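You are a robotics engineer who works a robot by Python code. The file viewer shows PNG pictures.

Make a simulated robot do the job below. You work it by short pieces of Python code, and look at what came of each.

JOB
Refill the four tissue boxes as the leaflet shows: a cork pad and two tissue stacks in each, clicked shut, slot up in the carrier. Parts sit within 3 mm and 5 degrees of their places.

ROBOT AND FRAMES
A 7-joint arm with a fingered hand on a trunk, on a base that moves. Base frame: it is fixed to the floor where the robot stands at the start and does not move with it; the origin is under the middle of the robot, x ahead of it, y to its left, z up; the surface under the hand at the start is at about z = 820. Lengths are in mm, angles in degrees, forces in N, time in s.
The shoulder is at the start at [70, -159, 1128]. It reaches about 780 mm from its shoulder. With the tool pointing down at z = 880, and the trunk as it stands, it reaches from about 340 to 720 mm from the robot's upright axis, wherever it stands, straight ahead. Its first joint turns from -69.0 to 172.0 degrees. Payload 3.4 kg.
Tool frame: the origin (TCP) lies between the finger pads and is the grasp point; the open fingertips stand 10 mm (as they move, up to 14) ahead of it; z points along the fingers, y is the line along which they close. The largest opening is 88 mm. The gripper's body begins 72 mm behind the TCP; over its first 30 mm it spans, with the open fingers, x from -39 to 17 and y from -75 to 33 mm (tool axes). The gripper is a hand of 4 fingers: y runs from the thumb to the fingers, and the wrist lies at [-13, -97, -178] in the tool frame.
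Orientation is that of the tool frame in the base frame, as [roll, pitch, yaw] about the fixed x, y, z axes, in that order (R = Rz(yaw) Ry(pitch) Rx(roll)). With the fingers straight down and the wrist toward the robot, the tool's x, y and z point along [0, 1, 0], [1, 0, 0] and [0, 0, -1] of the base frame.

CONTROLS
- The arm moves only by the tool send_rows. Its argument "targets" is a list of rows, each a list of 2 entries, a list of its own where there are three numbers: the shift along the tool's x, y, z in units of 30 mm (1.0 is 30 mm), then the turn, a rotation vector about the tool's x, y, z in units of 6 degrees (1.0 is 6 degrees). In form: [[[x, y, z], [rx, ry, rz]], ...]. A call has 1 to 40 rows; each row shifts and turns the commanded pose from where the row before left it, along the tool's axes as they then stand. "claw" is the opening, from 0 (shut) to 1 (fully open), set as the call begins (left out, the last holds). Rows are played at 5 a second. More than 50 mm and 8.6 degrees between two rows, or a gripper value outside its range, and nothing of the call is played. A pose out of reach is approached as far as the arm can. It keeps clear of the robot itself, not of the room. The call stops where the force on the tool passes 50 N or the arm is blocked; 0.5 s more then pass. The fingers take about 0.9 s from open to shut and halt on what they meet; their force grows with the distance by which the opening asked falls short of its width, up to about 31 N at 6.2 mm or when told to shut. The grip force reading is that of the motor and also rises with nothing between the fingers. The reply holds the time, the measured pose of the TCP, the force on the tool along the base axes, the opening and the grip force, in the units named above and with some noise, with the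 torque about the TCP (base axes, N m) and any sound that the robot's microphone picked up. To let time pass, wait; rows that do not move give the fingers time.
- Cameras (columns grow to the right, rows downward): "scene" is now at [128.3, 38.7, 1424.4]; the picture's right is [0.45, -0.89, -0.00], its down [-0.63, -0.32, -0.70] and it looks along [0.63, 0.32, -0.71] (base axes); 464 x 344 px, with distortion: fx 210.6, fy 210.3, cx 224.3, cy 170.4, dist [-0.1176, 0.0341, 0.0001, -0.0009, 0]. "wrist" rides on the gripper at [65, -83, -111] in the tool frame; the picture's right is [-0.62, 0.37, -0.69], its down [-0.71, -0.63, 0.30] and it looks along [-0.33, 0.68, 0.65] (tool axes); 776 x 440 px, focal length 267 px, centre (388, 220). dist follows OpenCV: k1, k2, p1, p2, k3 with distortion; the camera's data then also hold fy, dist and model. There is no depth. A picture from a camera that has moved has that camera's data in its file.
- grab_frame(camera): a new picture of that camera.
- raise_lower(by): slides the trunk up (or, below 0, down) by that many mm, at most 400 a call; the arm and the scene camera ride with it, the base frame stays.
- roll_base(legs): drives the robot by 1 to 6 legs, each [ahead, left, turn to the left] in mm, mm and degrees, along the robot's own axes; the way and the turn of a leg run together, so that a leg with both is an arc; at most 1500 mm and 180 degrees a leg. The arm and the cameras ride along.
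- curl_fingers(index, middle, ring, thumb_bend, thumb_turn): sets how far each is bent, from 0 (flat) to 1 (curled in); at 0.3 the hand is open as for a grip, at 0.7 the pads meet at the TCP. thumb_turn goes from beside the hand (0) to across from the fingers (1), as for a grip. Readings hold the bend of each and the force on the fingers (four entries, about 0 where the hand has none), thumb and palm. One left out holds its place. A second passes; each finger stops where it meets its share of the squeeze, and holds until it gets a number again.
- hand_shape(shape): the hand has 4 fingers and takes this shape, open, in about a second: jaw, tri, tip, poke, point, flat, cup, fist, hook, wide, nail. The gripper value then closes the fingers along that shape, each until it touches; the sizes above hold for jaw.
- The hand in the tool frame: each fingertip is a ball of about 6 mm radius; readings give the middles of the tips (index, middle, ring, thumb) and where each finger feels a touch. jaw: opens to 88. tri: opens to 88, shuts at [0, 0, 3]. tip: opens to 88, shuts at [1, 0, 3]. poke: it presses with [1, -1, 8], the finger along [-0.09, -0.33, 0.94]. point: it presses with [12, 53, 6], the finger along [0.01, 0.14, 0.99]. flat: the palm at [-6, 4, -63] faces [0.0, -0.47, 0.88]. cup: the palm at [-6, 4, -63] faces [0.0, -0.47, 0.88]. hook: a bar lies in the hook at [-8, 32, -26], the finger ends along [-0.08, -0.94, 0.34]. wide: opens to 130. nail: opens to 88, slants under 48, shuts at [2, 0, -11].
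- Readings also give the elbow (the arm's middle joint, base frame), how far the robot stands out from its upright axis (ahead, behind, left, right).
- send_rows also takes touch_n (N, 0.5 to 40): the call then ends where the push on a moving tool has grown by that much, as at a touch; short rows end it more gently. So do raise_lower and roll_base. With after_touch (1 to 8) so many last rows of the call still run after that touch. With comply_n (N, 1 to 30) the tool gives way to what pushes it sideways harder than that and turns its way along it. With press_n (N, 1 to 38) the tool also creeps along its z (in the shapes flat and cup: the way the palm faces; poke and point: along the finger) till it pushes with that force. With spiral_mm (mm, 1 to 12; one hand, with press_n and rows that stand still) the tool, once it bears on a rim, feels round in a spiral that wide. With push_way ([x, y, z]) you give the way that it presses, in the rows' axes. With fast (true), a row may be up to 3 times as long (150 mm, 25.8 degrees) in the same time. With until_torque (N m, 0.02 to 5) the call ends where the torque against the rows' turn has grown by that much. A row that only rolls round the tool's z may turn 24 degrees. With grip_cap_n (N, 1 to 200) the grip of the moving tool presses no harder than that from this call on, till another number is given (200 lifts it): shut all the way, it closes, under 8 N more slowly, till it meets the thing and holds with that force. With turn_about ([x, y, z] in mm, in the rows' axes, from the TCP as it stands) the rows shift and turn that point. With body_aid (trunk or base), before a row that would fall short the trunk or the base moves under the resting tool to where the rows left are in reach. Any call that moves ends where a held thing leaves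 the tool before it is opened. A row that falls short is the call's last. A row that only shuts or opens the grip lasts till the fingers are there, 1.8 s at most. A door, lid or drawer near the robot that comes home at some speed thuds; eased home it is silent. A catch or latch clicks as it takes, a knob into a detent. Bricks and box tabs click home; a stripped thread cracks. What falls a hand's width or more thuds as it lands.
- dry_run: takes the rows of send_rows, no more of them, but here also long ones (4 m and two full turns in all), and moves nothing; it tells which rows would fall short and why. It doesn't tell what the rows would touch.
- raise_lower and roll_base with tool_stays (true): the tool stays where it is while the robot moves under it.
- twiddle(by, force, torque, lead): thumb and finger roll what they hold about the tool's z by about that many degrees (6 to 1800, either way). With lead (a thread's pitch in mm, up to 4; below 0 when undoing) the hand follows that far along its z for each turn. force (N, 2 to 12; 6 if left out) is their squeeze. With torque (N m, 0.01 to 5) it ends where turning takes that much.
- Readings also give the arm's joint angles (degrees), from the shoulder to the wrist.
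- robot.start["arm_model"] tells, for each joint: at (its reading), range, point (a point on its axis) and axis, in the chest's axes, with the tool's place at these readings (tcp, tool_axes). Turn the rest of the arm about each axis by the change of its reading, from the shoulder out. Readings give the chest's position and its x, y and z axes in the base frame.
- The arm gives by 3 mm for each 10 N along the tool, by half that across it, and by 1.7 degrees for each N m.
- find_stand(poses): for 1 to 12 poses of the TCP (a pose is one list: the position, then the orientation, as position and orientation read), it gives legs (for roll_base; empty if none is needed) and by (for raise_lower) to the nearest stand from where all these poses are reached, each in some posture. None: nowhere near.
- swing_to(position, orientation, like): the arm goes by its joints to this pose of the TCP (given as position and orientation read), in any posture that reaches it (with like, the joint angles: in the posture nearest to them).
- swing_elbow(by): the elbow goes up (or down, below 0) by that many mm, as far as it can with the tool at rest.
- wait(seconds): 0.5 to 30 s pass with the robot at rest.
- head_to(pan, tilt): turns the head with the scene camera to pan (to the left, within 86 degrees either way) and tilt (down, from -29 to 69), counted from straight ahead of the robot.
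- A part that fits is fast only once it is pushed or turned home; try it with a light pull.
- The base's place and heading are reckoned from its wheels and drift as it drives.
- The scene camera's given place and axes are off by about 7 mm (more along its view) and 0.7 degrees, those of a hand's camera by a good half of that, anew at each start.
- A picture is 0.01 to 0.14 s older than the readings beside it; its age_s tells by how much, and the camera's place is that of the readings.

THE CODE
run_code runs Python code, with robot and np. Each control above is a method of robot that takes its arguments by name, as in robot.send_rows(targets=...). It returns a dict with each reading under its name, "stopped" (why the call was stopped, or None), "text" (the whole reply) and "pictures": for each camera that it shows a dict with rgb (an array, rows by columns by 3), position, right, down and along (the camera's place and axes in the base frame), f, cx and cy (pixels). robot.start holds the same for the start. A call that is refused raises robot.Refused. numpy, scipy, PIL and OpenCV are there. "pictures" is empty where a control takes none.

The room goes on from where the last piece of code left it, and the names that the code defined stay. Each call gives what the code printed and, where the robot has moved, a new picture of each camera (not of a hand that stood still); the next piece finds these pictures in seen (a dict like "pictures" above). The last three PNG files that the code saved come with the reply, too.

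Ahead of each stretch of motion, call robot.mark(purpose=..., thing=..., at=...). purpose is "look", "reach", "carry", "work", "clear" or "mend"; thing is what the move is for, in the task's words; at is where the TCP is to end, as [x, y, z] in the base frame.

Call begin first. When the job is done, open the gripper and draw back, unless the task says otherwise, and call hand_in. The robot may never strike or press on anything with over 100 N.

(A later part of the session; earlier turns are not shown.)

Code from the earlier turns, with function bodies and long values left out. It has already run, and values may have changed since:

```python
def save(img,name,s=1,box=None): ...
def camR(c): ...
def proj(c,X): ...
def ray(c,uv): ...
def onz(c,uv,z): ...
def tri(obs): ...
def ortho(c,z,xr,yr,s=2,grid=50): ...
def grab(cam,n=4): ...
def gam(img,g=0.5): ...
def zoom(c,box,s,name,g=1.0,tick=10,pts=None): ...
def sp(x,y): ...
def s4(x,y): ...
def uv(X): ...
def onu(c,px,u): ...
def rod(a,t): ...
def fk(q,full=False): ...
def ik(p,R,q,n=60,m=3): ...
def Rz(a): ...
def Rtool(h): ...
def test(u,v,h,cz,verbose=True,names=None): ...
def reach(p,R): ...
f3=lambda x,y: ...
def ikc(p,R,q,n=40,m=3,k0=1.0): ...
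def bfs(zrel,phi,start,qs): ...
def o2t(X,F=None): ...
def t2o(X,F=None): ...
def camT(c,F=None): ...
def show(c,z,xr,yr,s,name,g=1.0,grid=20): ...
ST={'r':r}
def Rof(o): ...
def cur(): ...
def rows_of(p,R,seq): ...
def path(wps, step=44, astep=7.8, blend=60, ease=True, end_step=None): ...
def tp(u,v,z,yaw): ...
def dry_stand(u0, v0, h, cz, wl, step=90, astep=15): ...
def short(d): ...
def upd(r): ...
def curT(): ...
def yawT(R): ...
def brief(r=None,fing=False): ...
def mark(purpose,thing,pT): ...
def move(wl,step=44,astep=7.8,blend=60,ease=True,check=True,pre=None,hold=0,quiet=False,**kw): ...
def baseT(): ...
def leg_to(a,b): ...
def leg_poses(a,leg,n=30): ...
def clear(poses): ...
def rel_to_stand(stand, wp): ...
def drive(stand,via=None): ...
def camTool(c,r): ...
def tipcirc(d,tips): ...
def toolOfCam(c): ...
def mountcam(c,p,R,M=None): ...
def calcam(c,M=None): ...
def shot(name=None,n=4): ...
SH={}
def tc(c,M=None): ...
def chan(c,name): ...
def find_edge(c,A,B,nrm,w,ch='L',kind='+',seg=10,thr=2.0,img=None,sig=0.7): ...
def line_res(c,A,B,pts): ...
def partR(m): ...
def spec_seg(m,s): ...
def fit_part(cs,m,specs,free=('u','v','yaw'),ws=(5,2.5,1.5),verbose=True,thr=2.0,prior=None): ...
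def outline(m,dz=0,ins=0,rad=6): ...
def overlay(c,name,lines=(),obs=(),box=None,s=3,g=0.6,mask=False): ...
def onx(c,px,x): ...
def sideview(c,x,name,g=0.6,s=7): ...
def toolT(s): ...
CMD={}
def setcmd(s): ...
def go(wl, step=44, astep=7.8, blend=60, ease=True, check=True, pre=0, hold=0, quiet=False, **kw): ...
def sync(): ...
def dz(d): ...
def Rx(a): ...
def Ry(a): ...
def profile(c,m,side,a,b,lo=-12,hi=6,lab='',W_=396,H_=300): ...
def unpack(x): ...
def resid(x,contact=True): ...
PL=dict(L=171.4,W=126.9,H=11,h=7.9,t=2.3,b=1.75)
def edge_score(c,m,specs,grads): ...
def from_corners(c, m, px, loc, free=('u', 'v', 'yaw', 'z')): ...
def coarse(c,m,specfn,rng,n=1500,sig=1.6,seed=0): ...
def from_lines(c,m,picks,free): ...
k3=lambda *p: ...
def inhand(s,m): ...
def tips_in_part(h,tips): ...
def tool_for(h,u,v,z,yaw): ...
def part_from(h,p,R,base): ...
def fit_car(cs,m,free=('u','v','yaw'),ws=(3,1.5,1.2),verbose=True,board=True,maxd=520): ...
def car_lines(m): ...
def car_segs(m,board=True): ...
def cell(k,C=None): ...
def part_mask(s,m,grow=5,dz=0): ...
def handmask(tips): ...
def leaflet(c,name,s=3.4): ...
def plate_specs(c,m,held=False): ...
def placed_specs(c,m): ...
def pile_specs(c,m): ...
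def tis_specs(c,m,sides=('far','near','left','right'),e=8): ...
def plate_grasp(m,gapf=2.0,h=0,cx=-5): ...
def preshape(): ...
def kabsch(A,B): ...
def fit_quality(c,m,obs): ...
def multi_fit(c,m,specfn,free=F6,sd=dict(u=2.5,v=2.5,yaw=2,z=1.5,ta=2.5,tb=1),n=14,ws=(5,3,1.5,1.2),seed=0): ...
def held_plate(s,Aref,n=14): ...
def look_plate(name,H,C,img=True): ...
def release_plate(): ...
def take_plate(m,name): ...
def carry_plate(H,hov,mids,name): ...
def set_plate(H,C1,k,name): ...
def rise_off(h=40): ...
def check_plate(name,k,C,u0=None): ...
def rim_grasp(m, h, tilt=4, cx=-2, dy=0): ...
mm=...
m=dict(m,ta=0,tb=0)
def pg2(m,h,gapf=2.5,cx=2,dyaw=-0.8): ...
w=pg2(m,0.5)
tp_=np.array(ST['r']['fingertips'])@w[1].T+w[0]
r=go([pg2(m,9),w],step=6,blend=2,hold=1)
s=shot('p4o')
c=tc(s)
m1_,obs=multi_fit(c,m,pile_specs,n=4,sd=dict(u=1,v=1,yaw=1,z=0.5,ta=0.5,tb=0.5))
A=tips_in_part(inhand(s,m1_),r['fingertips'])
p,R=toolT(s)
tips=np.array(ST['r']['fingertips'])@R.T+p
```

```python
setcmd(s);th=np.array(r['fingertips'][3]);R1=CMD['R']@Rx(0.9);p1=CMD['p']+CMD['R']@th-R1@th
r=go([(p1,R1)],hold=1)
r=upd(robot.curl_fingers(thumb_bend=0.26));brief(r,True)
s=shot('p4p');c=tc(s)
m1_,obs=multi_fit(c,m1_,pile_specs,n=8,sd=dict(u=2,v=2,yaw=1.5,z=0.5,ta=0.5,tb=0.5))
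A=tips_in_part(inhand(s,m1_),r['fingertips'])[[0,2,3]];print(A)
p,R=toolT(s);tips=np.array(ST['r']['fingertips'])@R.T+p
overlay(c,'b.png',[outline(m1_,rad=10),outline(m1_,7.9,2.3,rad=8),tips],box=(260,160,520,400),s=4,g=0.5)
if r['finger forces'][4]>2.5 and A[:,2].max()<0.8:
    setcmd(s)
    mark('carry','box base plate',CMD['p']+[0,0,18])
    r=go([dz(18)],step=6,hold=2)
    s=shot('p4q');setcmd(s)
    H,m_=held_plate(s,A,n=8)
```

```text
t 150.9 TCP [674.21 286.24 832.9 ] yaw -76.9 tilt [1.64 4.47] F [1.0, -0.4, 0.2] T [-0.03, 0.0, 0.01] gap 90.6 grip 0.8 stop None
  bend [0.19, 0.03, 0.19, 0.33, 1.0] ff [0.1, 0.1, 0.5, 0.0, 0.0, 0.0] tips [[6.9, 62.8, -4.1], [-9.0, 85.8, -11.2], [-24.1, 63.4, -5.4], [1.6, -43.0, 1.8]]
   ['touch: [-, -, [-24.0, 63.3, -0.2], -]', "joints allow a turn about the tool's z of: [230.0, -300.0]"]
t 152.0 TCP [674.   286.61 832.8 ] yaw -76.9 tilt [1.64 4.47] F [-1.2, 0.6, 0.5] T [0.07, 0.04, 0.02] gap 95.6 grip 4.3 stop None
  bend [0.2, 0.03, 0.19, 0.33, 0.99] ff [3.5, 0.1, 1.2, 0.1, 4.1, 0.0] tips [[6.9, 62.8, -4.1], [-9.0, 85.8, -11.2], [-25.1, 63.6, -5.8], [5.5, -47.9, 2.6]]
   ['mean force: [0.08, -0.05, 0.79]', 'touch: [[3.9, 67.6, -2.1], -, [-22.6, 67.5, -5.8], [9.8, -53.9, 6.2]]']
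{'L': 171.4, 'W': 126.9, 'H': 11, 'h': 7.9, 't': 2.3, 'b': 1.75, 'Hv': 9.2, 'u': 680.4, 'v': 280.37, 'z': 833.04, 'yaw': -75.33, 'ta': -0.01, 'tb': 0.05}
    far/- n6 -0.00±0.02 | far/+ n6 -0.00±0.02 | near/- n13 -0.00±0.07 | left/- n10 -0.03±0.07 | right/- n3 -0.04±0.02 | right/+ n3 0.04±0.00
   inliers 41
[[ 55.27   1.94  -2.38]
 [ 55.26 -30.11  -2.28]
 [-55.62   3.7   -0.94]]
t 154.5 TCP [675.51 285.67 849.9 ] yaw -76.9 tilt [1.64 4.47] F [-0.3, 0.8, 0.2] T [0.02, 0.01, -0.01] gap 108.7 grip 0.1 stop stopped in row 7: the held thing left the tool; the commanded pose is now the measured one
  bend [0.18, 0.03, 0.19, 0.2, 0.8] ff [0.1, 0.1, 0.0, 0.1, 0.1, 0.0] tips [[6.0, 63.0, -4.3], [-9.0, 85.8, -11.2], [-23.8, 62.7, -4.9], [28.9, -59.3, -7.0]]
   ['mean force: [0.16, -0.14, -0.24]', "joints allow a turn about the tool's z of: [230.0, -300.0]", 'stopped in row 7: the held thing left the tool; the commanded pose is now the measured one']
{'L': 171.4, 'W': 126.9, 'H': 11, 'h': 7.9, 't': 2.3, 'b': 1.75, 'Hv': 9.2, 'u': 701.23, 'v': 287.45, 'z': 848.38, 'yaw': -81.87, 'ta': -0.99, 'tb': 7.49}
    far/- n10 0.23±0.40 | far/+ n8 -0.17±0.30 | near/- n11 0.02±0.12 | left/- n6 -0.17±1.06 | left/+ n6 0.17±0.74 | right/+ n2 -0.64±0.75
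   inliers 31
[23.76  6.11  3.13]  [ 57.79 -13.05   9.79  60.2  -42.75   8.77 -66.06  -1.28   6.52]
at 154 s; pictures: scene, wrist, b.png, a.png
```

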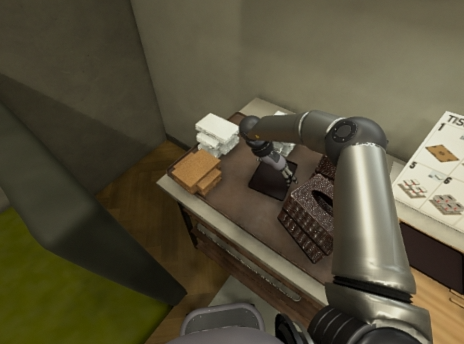

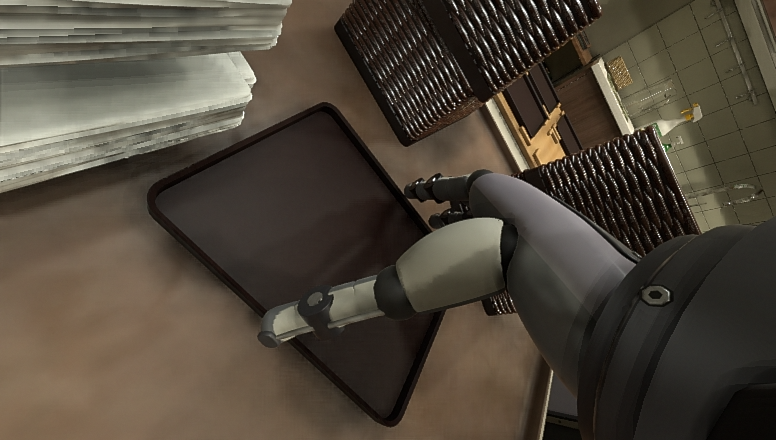

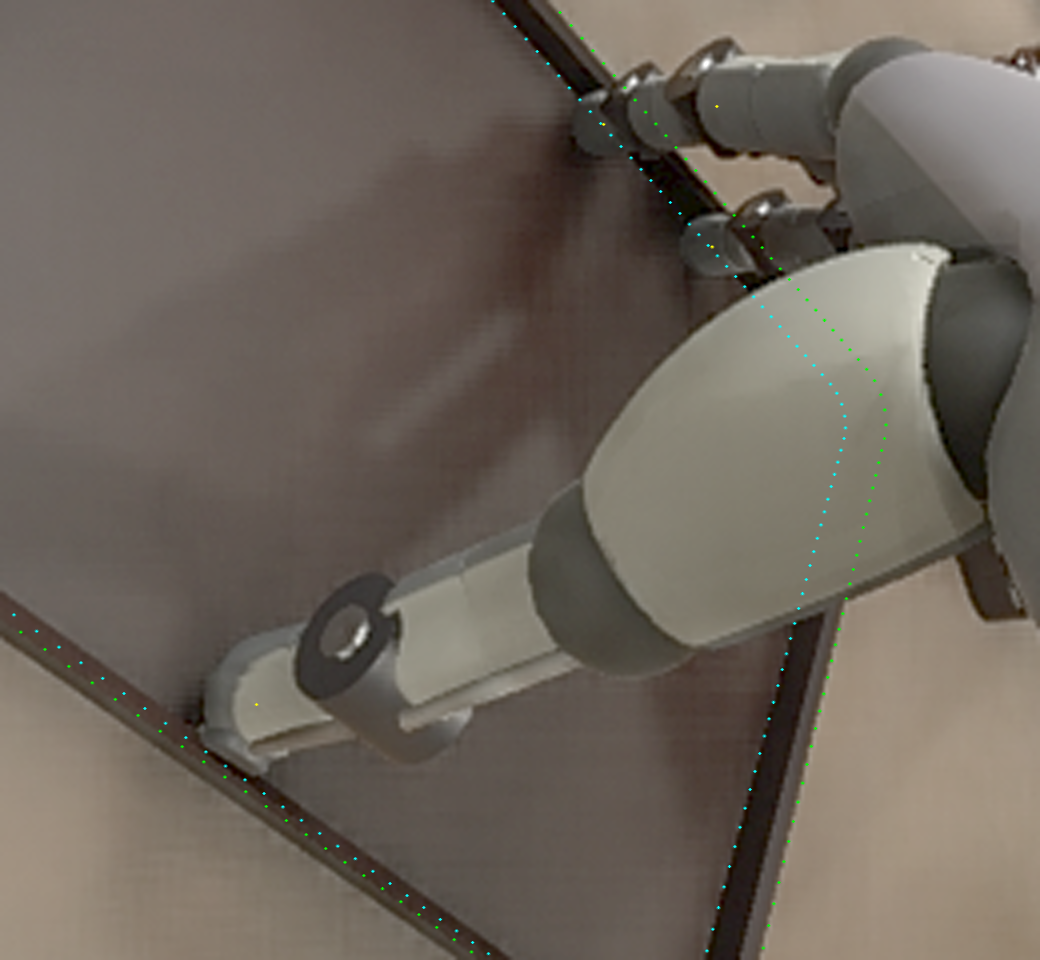

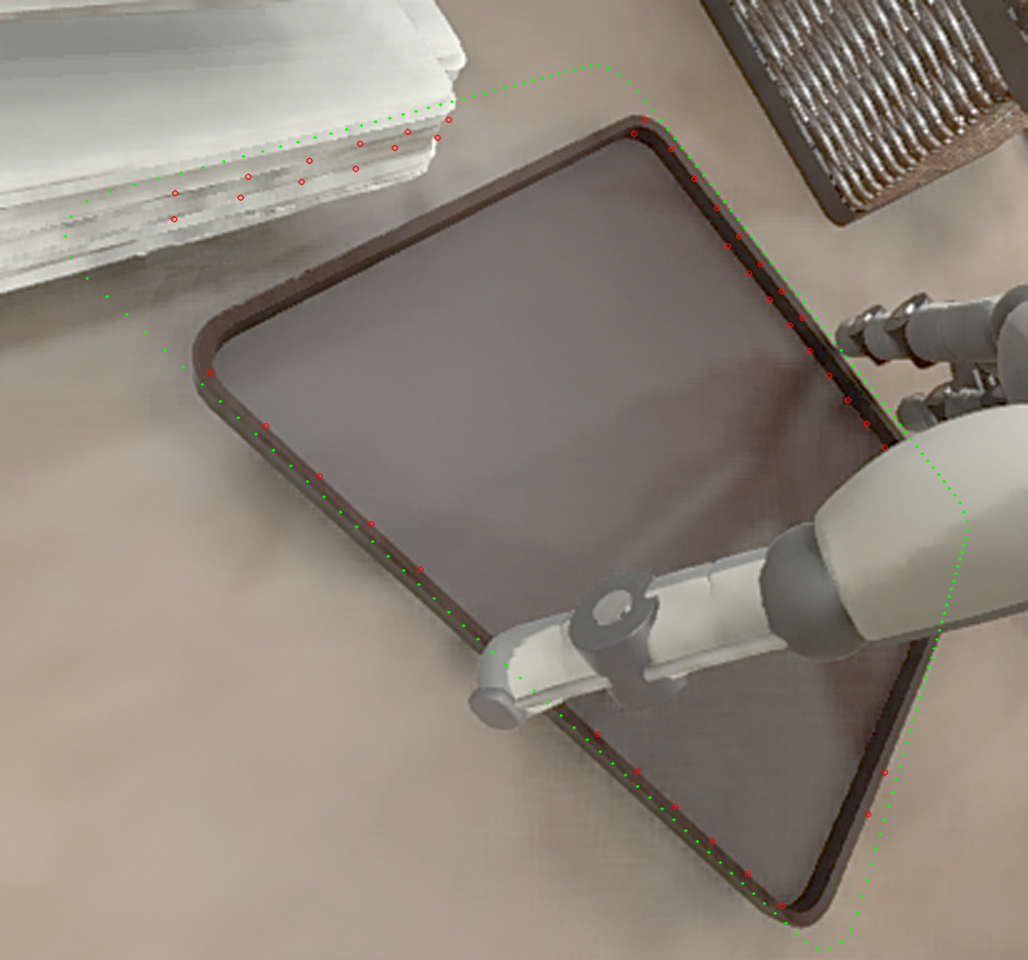

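```python
mark('mend','box base plate',CMD['p'])
r=preshape();brief(r,True)
s=shot('p4r');c=tc(s);setcmd(s)
m0=from_corners(c,dict(PL,u=680,v=280,z=834,yaw=-85),np.array([[148,200],[327,102],[393,425]]),[(-60.5,82.7,0),(60.5,82.7,0),(-60.5,-82.7,0)],free=('u','v','yaw'));print(m0)
m,obs=multi_fit(c,dict(m0,ta=0,tb=0),pile_specs,n=10,sd=dict(u=2,v=2,yaw=1,z=0.5,ta=0.3,tb=0.3))
print(tips_in_part(inhand(s,m),r['fingertips']))
p,R=toolT(s);tips=np.array(ST['r']['fingertips'])@R.T+p
overlay(c,'a.png',[outline(m,rad=10),tips],obs,s=3,g=0.5)
```

```text
tips [[6.0, 63.0, -4.3], [-9.0, 85.8, -11.2], [-23.8, 62.7, -4.9], [0.8, -40.8, 2.7]]
t 155.4 TCP [675.51 285.67 849.9 ] yaw -76.9 tilt [1.64 4.47] F [-0.1, 0.1, -0.4] T [0.0, -0.01, -0.04] gap 89.3 grip 0.1 stop None
  bend [0.18, 0.03, 0.19, 0.33, 1.0] ff [0.1, 0.0, 0.1, 0.0, 0.1, 0.0] tips [[6.0, 63.0, -4.3], [-9.0, 85.8, -11.2], [-23.8, 62.7, -4.9], [0.8, -40.8, 2.7]]
   ['mean force: [0.08, 0.0, 0.01]']
{'L': 171.4, 'W': 126.9, 'H': 11, 'h': 7.9, 't': 2.3, 'b': 1.75, 'Hv': 9.2, 'u': 688.0717773991155, 'v': 280.509566625864, 'z': 834, 'yaw': -80.84599550171066}
{'L': 171.4, 'W': 126.9, 'H': 11, 'h': 7.9, 't': 2.3, 'b': 1.75, 'Hv': 9.2, 'u': 688.66, 'v': 280.68, 'z': 834.84, 'yaw': -81.53, 'ta': 0.07, 'tb': 0.09}
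    far/- n12 0.02±0.05 | far/+ n8 -0.03±0.03 | near/- n15 0.00±0.04 | left/- n10 0.00±0.09 | right/- n3 -0.02±0.01 | right/+ n3 0.04±0.02
   inliers 51
[[ 53.57   0.19  15.93]
 [ 77.94 -13.14  20.48]
 [ 55.68 -29.53  15.16]
 [-49.72 -13.27  16.12]]
at 155 s; pictures: scene, wrist, a.png
```

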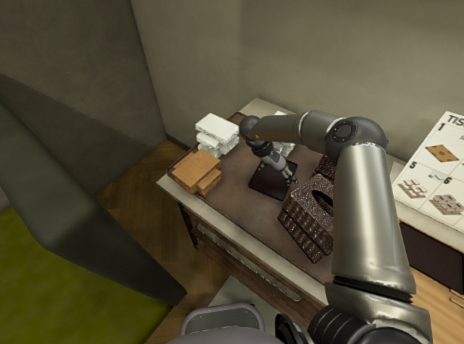

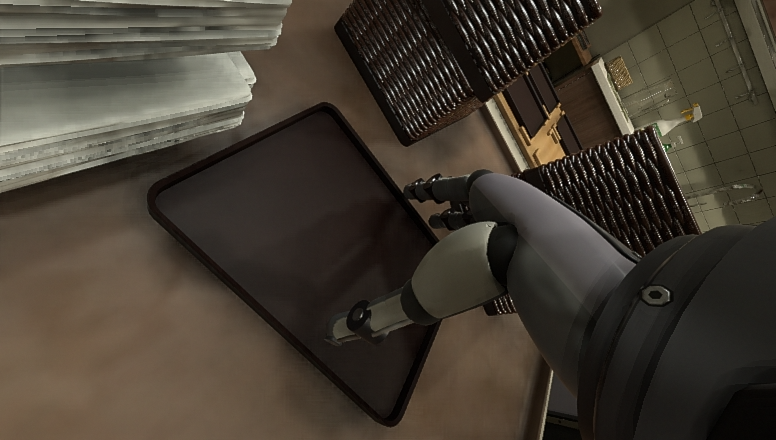

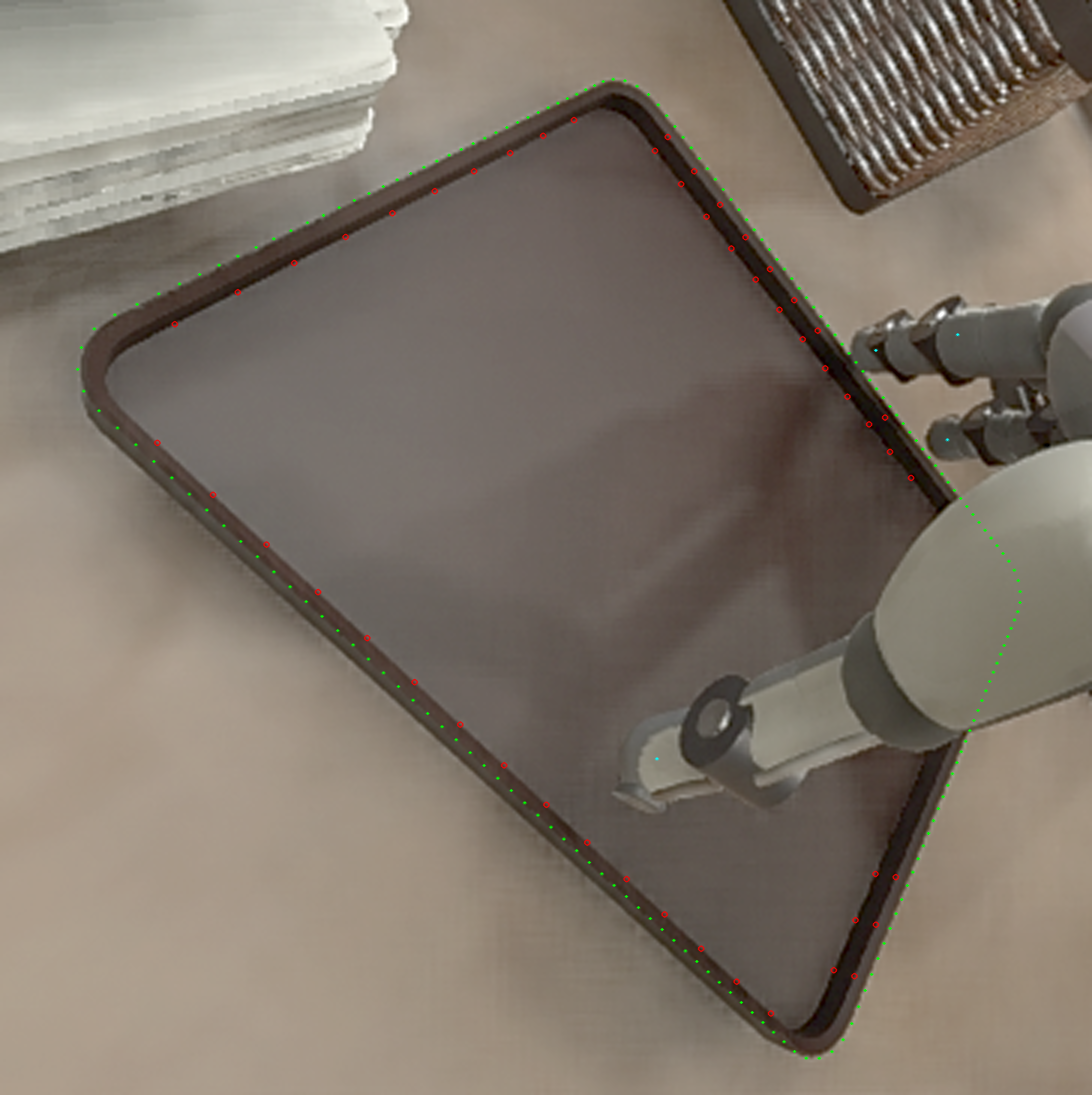

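```python
m=dict(m,ta=0,tb=0)
def pg3(m,h,gapf=2.0,cx=-1,tilt=0.6):
    p,R=pg2(m,h,gapf,cx,dyaw=-0.5);R1=R@Rx(tilt);return (p,R1)
w=pg3(m,0.4)
tp_=np.array(ST['r']['fingertips'])@w[1].T+w[0];print((tp_-[m['u'],m['v'],m['z']])@partR(m))
mark('reach','box base plate',w[0])
r=go([pg3(m,9),w],step=6,blend=2,hold=1)
s=shot('p4s');c=tc(s)
m1_,obs=multi_fit(c,m,pile_specs,n=4,sd=dict(u=1,v=1,yaw=1,z=0.5,ta=0.5,tb=0.5))
A=tips_in_part(inhand(s,m1_),r['fingertips']);print(A,toolT(s)[0],w[0])
if A[[0,2,3],2].max()<-0.8 and max(r['finger forces'])<1.5:
    r=upd(robot.curl_fingers(index=0.15,ring=0.16,thumb_bend=0.305,thumb_turn=1.0));brief(r,True)
    s=shot('p4t');c=tc(s)
    m1_,obs=multi_fit(c,m1_,pile_specs,n=8,sd=dict(u=2,v=2,yaw=1.5,z=0.5,ta=0.5,tb=0.5))
    A=tips_in_part(inhand(s,m1_),r['fingertips'])[[0,2,3]];print(A)
p,R=toolT(s);tips=np.array(ST['r']['fingertips'])@R.T+p
overlay(c,'a.png',[outline(m1_,rad=10),outline(m1_,7.9,2.3,rad=8),tips],box=(260,160,520,400),s=4,g=0.5)
```

```text
[[ 53.92   5.56  -1.83]
 [ 76.77 -10.21   2.77]
 [ 52.94 -24.22  -2.55]
 [-50.21   2.86  -1.77]]
t 157.0 TCP [686.07 287.8  832.1 ] yaw -82.7 tilt [1.76 4.45] F [-0.6, 0.4, 0.3] T [-0.04, -0.02, 0.01] gap 89.4 grip 0.2 stop None
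  bend [0.18, 0.03, 0.19, 0.33, 1.0] ff [0.1, 0.0, 0.3, 0.1, 0.2, 0.1] tips [[6.0, 63.0, -4.3], [-9.0, 85.8, -11.2], [-23.8, 62.7, -4.9], [0.8, -40.8, 2.7]]
   ['touch: [-, -, [-23.8, 63.0, -0.4], -]', "joints allow a turn about the tool's z of: [80.0, -290.0]"]
{'L': 171.4, 'W': 126.9, 'H': 11, 'h': 7.9, 't': 2.3, 'b': 1.75, 'Hv': 9.2, 'u': 687.59, 'v': 279.96, 'z': 834.15, 'yaw': -81.61, 'ta': -0.01, 'tb': 0.06}
    far/- n6 0.01±0.02 | far/+ n6 -0.02±0.02 | near/- n14 -0.01±0.07 | left/- n10 -0.01±0.06 | right/- n3 -0.02±0.01 | right/+ n4 0.01±0.01
   inliers 43
[[ 54.12   5.58  -1.61]
 [ 77.03 -10.12   2.97]
 [ 53.23 -24.2   -2.27]
 [-50.01   2.58  -1.28]] [687.17 289.14 832.57] [688.35 290.09 832.86]
t 158.0 TCP [686.07 287.8  831.9 ] yaw -82.7 tilt [1.95 4.47] F [-0.6, -0.5, 1.3] T [0.0, -0.05, 0.0] gap 95.5 grip 10.4 stop None
  bend [0.17, 0.03, 0.17, 0.33, 1.0] ff [5.1, 0.0, 4.8, 0.1, 10.2, 0.0] tips [[6.7, 64.5, -5.1], [-9.0, 85.8, -11.2], [-25.8, 66.2, -7.4], [0.3, -45.8, 2.0]]
   ['mean force: [0.2, -0.14, 0.81]', 'touch: [[5.1, 70.4, -2.9], -, [-22.4, 70.9, -5.7], [2.1, -51.9, 6.1]]']
{'L': 171.4, 'W': 126.9, 'H': 11, 'h': 7.9, 't': 2.3, 'b': 1.75, 'Hv': 9.2, 'u': 687.61, 'v': 279.25, 'z': 834.26, 'yaw': -81.06, 'ta': -0.05, 'tb': 0.16}
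    far/- n6 -0.01±0.02 | far/+ n6 -0.01±0.03 | near/- n12 0.00±0.05 | left/- n10 -0.01±0.05 | right/- n3 -0.03±0.01 | right/+ n4 0.01±0.02
   inliers 41
[[ 54.96   5.9   -0.9 ]
 [ 55.82 -26.71  -0.18]
 [-55.71   2.87  -0.58]]
at 158 s; pictures: scene, wrist, a.png
```

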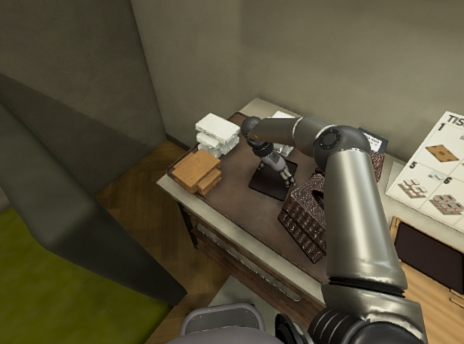

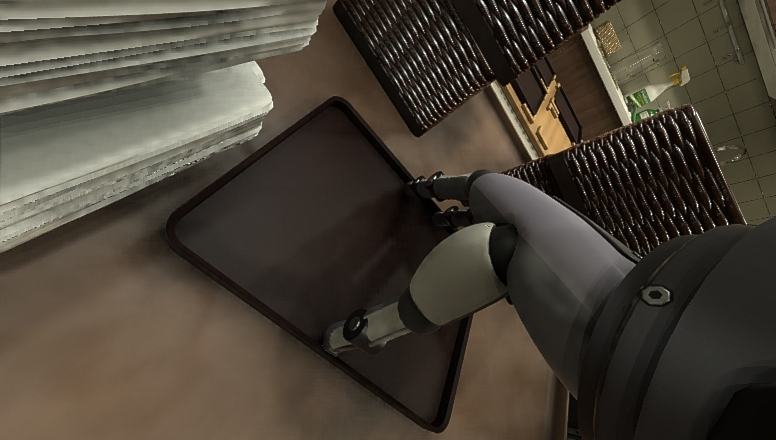

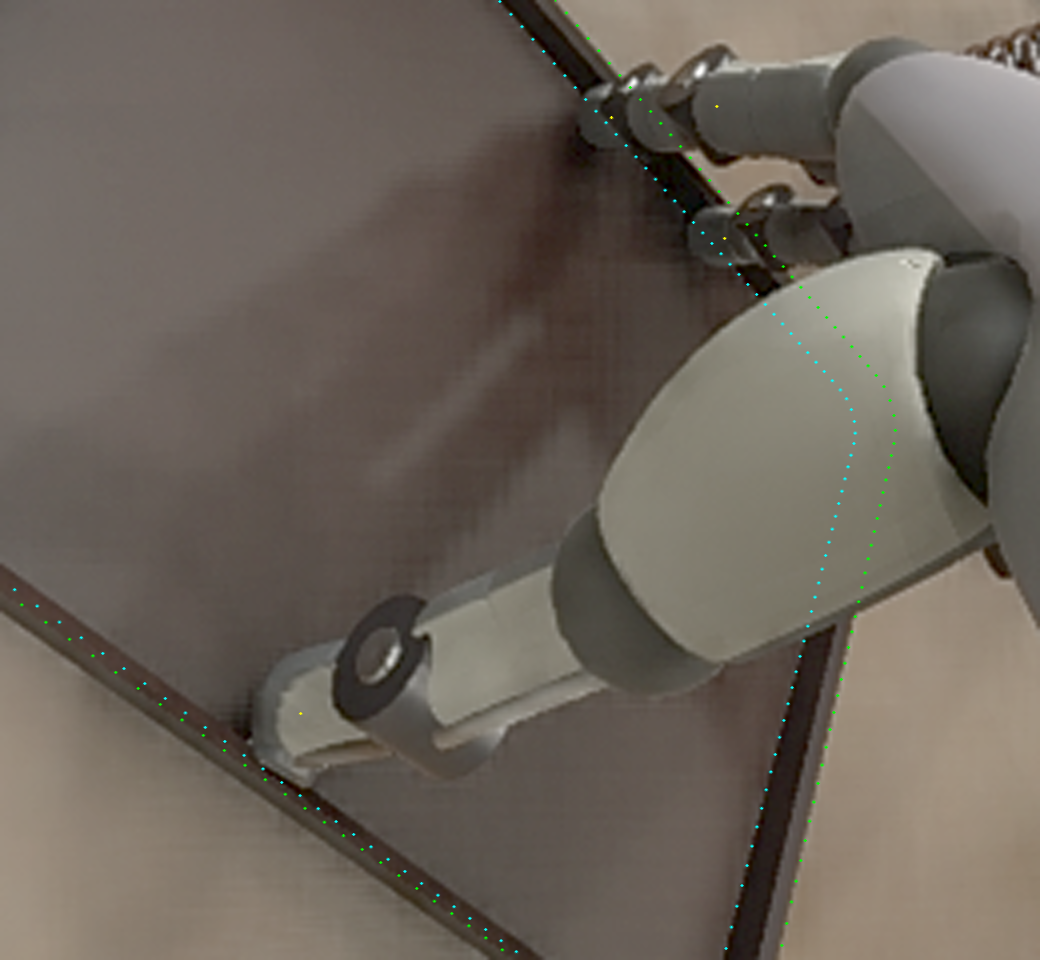

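```python
setcmd(s);p0=CMD['p'].copy();R0=CMD['R']
mark('carry','box base plate',p0+[-20,6,20])
r=go([(p0+[-3,0,6],R0),(p0+[-16,4,9],R0),(p0+[-20,6,20],R0)],step=8,blend=4,hold=3)
s=shot('p4u');setcmd(s)
H,m_=held_plate(s,A,n=8)
```

```text
t 159.9 TCP [666.27 295.72 851.7 ] yaw -82.8 tilt [1.86 4.46] F [-0.3, 0.1, -0.5] T [-0.01, -0.01, -0.01] gap 95.4 grip 9.4 stop None
  bend [0.17, 0.03, 0.17, 0.34, 0.97] ff [4.4, 0.1, 5.2, 0.1, 9.7, 0.1] tips [[6.7, 64.5, -5.1], [-9.0, 85.8, -11.2], [-25.8, 66.2, -7.4], [1.2, -46.5, 3.5]]
   ['mean force: [0.08, -0.14, 0.08]', 'touch: [[4.3, 71.1, -3.1], -, [-23.6, 71.4, -5.4], [3.9, -51.5, 6.1]]', "joints allow a turn about the tool's z of: [220.0, -310.0]"]
{'L': 171.4, 'W': 126.9, 'H': 11, 'h': 7.9, 't': 2.3, 'b': 1.75, 'Hv': 9.2, 'u': 668.87, 'v': 286.67, 'z': 853.04, 'yaw': -81.53, 'ta': 0.18, 'tb': -0.12}
    far/- n6 0.02±0.03 | far/+ n6 -0.03±0.02 | near/- n12 0.01±0.09 | left/- n10 -0.02±0.06 | right/- n3 -0.01±0.01 | right/+ n3 0.02±0.01
   inliers 40
[-0.2   9.98 -2.16]  [ 54.73   5.72  -0.94  55.87 -26.87  -0.11 -56.7    2.72  -1.28]
at 160 s; pictures: scene, wrist, a.png
```

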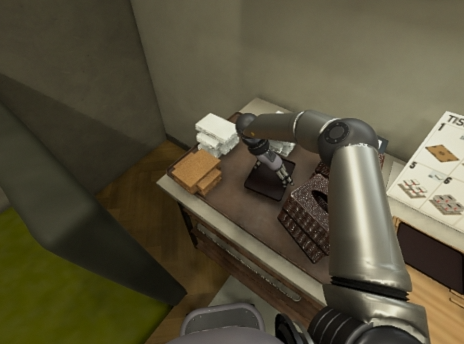

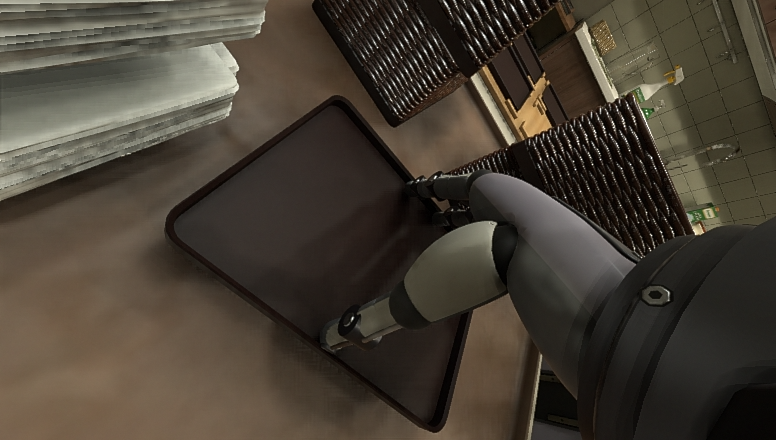

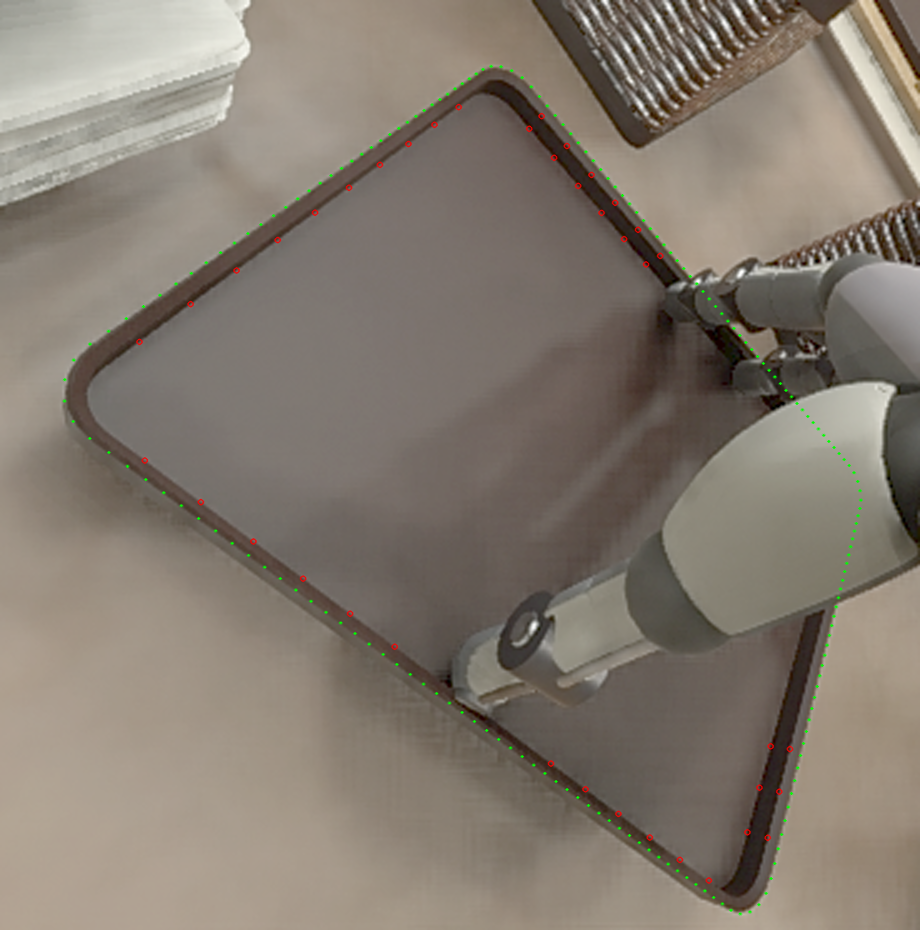

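```python
H,C1=carry_plate(H,(570,-218),[(660,300,950,-78),(652,315,1012,-40)],'q4a')
```

```text
[ 548.93  267.88 1010.62] 43.200689982745985
t 164.8 TCP [ 545.33  266.05 1011.8 ] yaw 43.0 tilt [-5.01 -1.65] F [0.0, 0.1, 0.4] T [0.01, 0.02, 0.02] gap 95.4 grip 9.2 stop None
  bend [0.17, 0.03, 0.17, 0.34, 0.98] ff [4.5, 0.1, 5.0, 0.0, 9.6, 0.0] tips [[6.7, 64.5, -5.1], [-9.0, 85.8, -11.2], [-25.8, 66.2, -7.4], [1.2, -46.5, 3.5]]
   ['touch: [[3.7, 70.7, -3.3], -, [-23.0, 70.9, -6.3], [4.5, -51.8, 6.5]]', "joints allow a turn about the tool's z of: [320.0, -40.0]"]
base [131.78 -60.88   0.5 ] stop None
t 167.3 TCP [ 560.64 -213.12 1012.5 ] yaw -0.8 tilt [-4.36  2.07] F [-0.3, 0.0, -0.2] T [-0.02, -0.01, 0.02] gap 95.5 grip 9.4 stop None
   ['touch: [[4.6, 70.7, -3.1], -, [-22.9, 71.1, -5.9], [4.5, -52.1, 6.0]]']
[4.4, 0.1, 5.0, 0.0, 9.5, 0.1] [[6.7, 64.5, -5.1], [-9.0, 85.8, -11.2], [-25.8, 66.2, -7.4], [1.8, -46.1, 1.8]]
{'L': 171.4, 'W': 126.9, 'H': 11, 'h': 7.9, 't': 2.3, 'b': 1.75, 'Hv': 9.2, 'u': 569.65, 'v': -211.94, 'z': 1013.41, 'yaw': 0.34, 'ta': -0.27, 'tb': 0.2}
    far/- n6 0.09±0.02 | far/+ n6 -0.09±0.01 | near/- n11 0.02±0.05 | left/- n10 -0.03±0.06 | right/- n3 -0.06±0.01 | right/+ n3 0.07±0.00
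   inliers 39
[-0.16 10.01 -2.19]  [ 54.69   5.66  -0.87  55.82 -26.93  -0.06 -56.2    3.24   0.28]
{'u': 616.85, 'v': -318.21, 'yaw': -0.6, 'z': 835.31} n 21 mad 0.17
    {'ui': (4, -0.32), 'uo': (4, -0.09), 'vi': (5, -0.29), 'vo': (8, -0.1)}
at 167 s; pictures: scene, wrist, a.png, b.png
```

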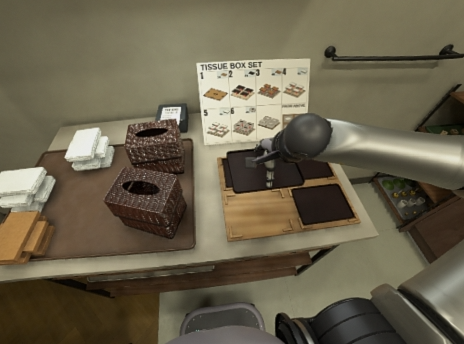

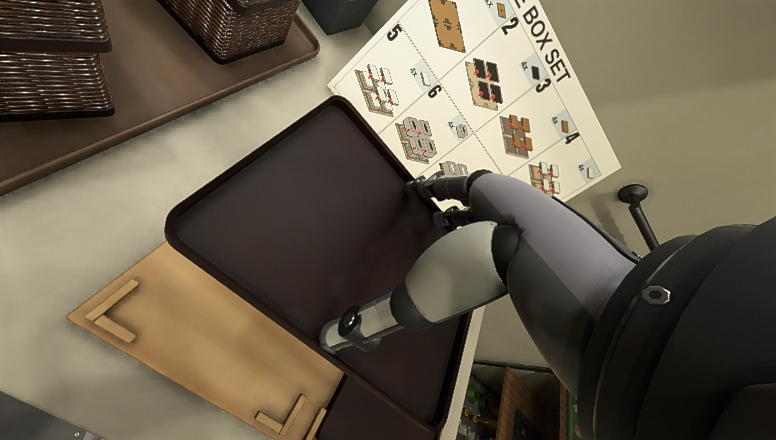

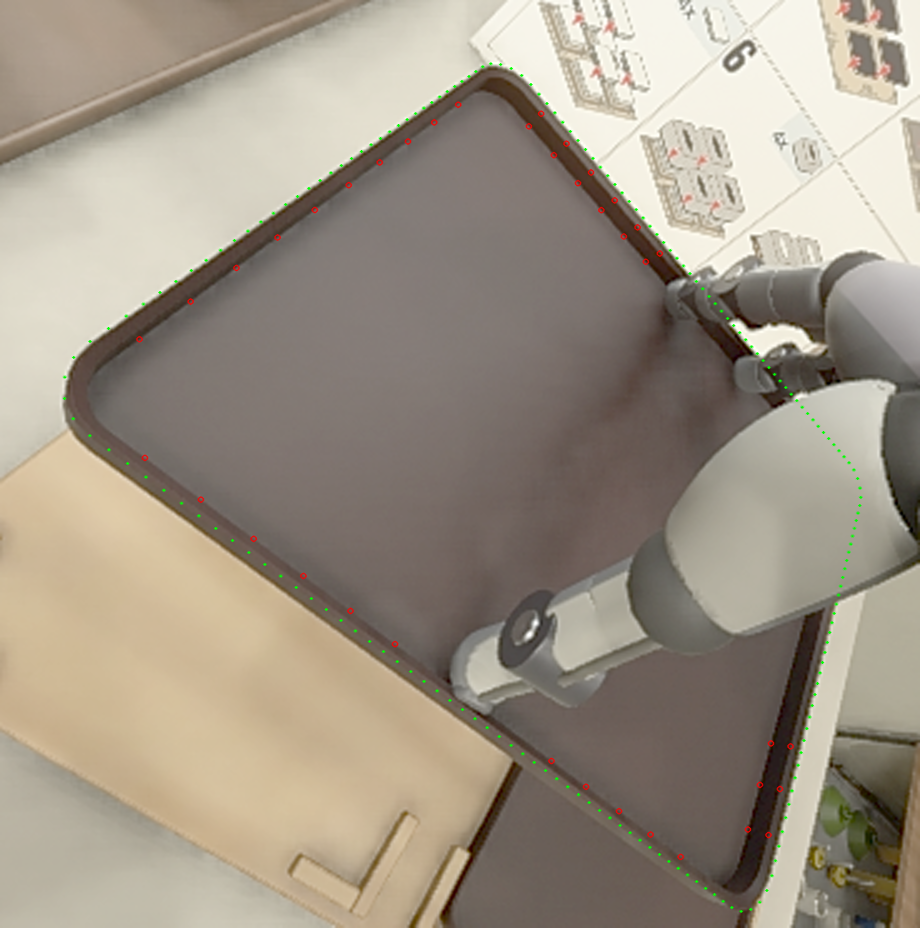

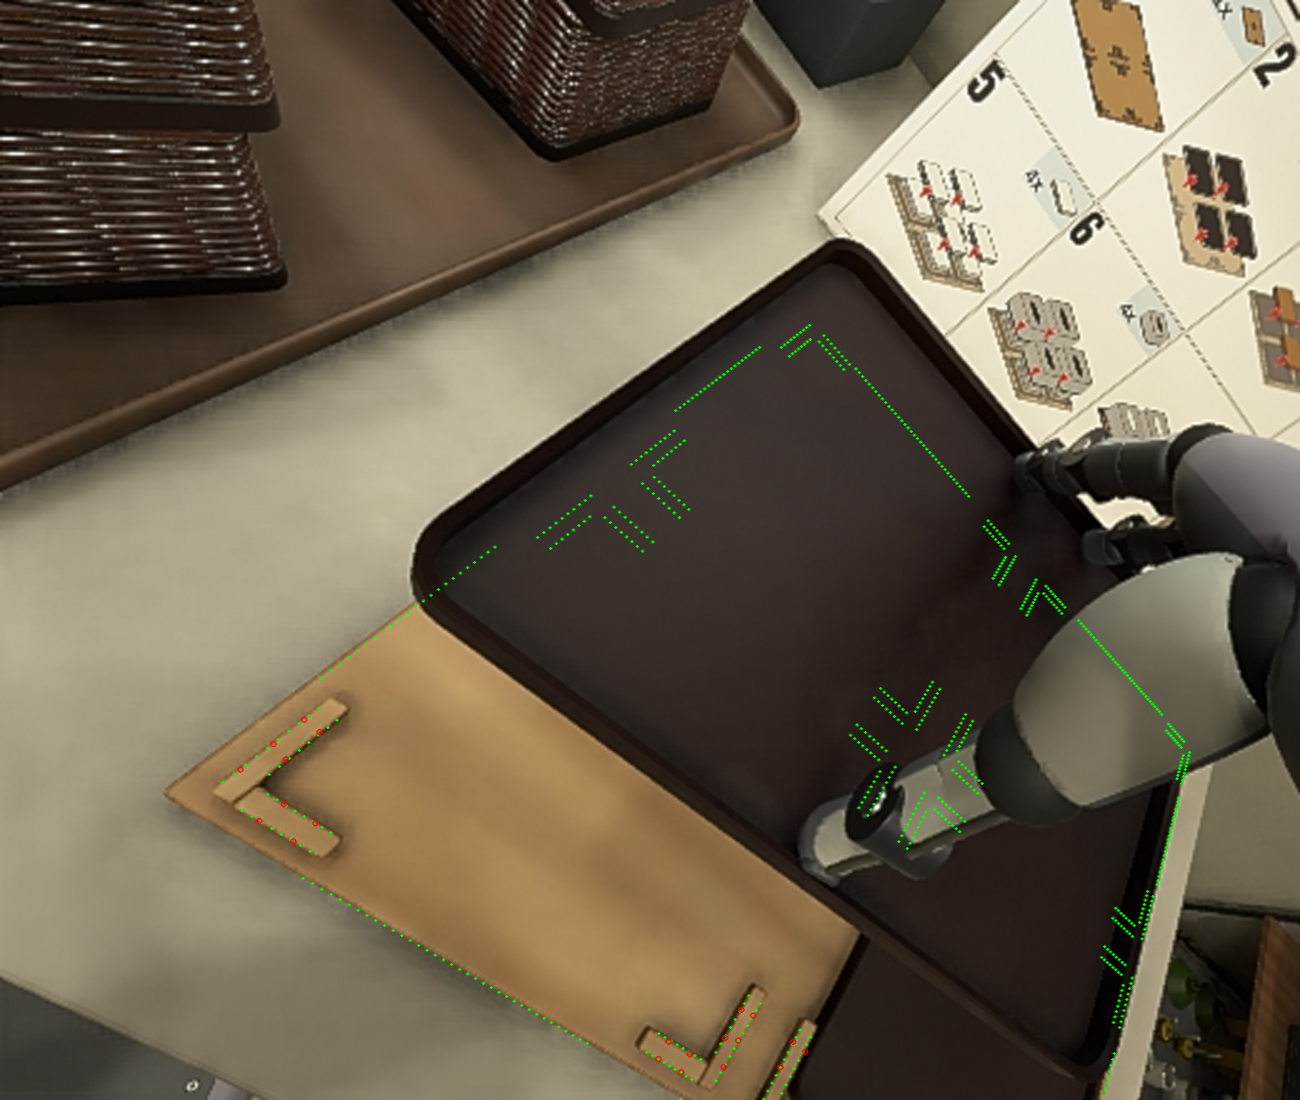

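```python
mm,C2=set_plate(H,C1,'NL','q4')
```

```text
t 169.9 TCP [ 529.38 -214.25  854.8 ] yaw -1.8 tilt [-4.32  2.35] F [0.0, 0.2, -0.7] T [-0.01, 0.01, -0.01] gap 95.6 grip 8.9 stop None
  bend [0.17, 0.03, 0.17, 0.34, 0.98] ff [4.5, 0.0, 4.9, 0.1, 9.2, 0.0] tips [[6.7, 64.5, -5.1], [-9.0, 85.8, -11.2], [-25.8, 66.2, -7.4], [1.8, -46.1, 1.8]]
   ['touch: [[4.3, 71.7, -3.5], -, [-22.1, 71.4, -6.2], [3.8, -51.4, 5.9]]', "joints allow a turn about the tool's z of: [300.0, -40.0]"]
{'L': 171.4, 'W': 126.9, 'H': 11, 'h': 7.9, 't': 2.3, 'b': 1.75, 'Hv': 9.2, 'u': 539.46, 'v': -212.59, 'z': 855.31, 'yaw': -0.48, 'ta': -0.12, 'tb': 0.01}
    far/- n6 0.08±0.01 | far/+ n6 -0.09±0.01 | near/- n11 -0.01±0.04 | left/- n10 -0.02±0.05 | right/- n3 -0.06±0.01 | right/+ n3 0.04±0.04
{'u': 617.58, 'v': -317.9} n 20 mad 0.26
    {'ui': (3, -0.27), 'uo': (2, -0.15), 'vi': (4, -0.56), 'vo': (11, 0.0)}
cell 538.3749870961676 -211.79738892069741 -0.6008078312378333
t 171.8 TCP [ 527.93 -213.12  841.7 ] yaw -1.9 tilt [-3.7   2.63] F [0.6, 0.4, 6.0] T [-0.02, -0.09, -0.03] gap 95.5 grip 10.1 stop None
  bend [0.19, 0.03, 0.18, 0.33, 1.0] ff [4.4, 0.1, 5.1, 0.1, 10.3, 0.0] tips [[8.1, 63.2, -2.7], [-9.0, 85.8, -11.2], [-23.6, 65.5, -5.8], [0.9, -48.0, 1.0]]
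   ['touch: [[5.2, 68.4, -1.9], -, [-22.4, 67.7, -3.5], [1.5, -51.8, 4.9]]', "joints allow a turn about the tool's z of: [300.0, -230.0]"]
{'L': 171.4, 'W': 126.9, 'H': 11, 'h': 7.9, 't': 2.3, 'b': 1.75, 'Hv': 9.2, 'u': 533.24, 'v': -216.33, 'z': 858.08, 'yaw': 1.26, 'ta': 2.62, 'tb': 8.72}
    far/- n2 0.14±0.32 | far/+ n3 -0.04±0.60 | near/- n9 -0.00±0.03 | left/- n10 -0.02±0.13 | right/- n1 -0.00±0.00
at 172 s; pictures: scene, wrist, a.png, b.png
```

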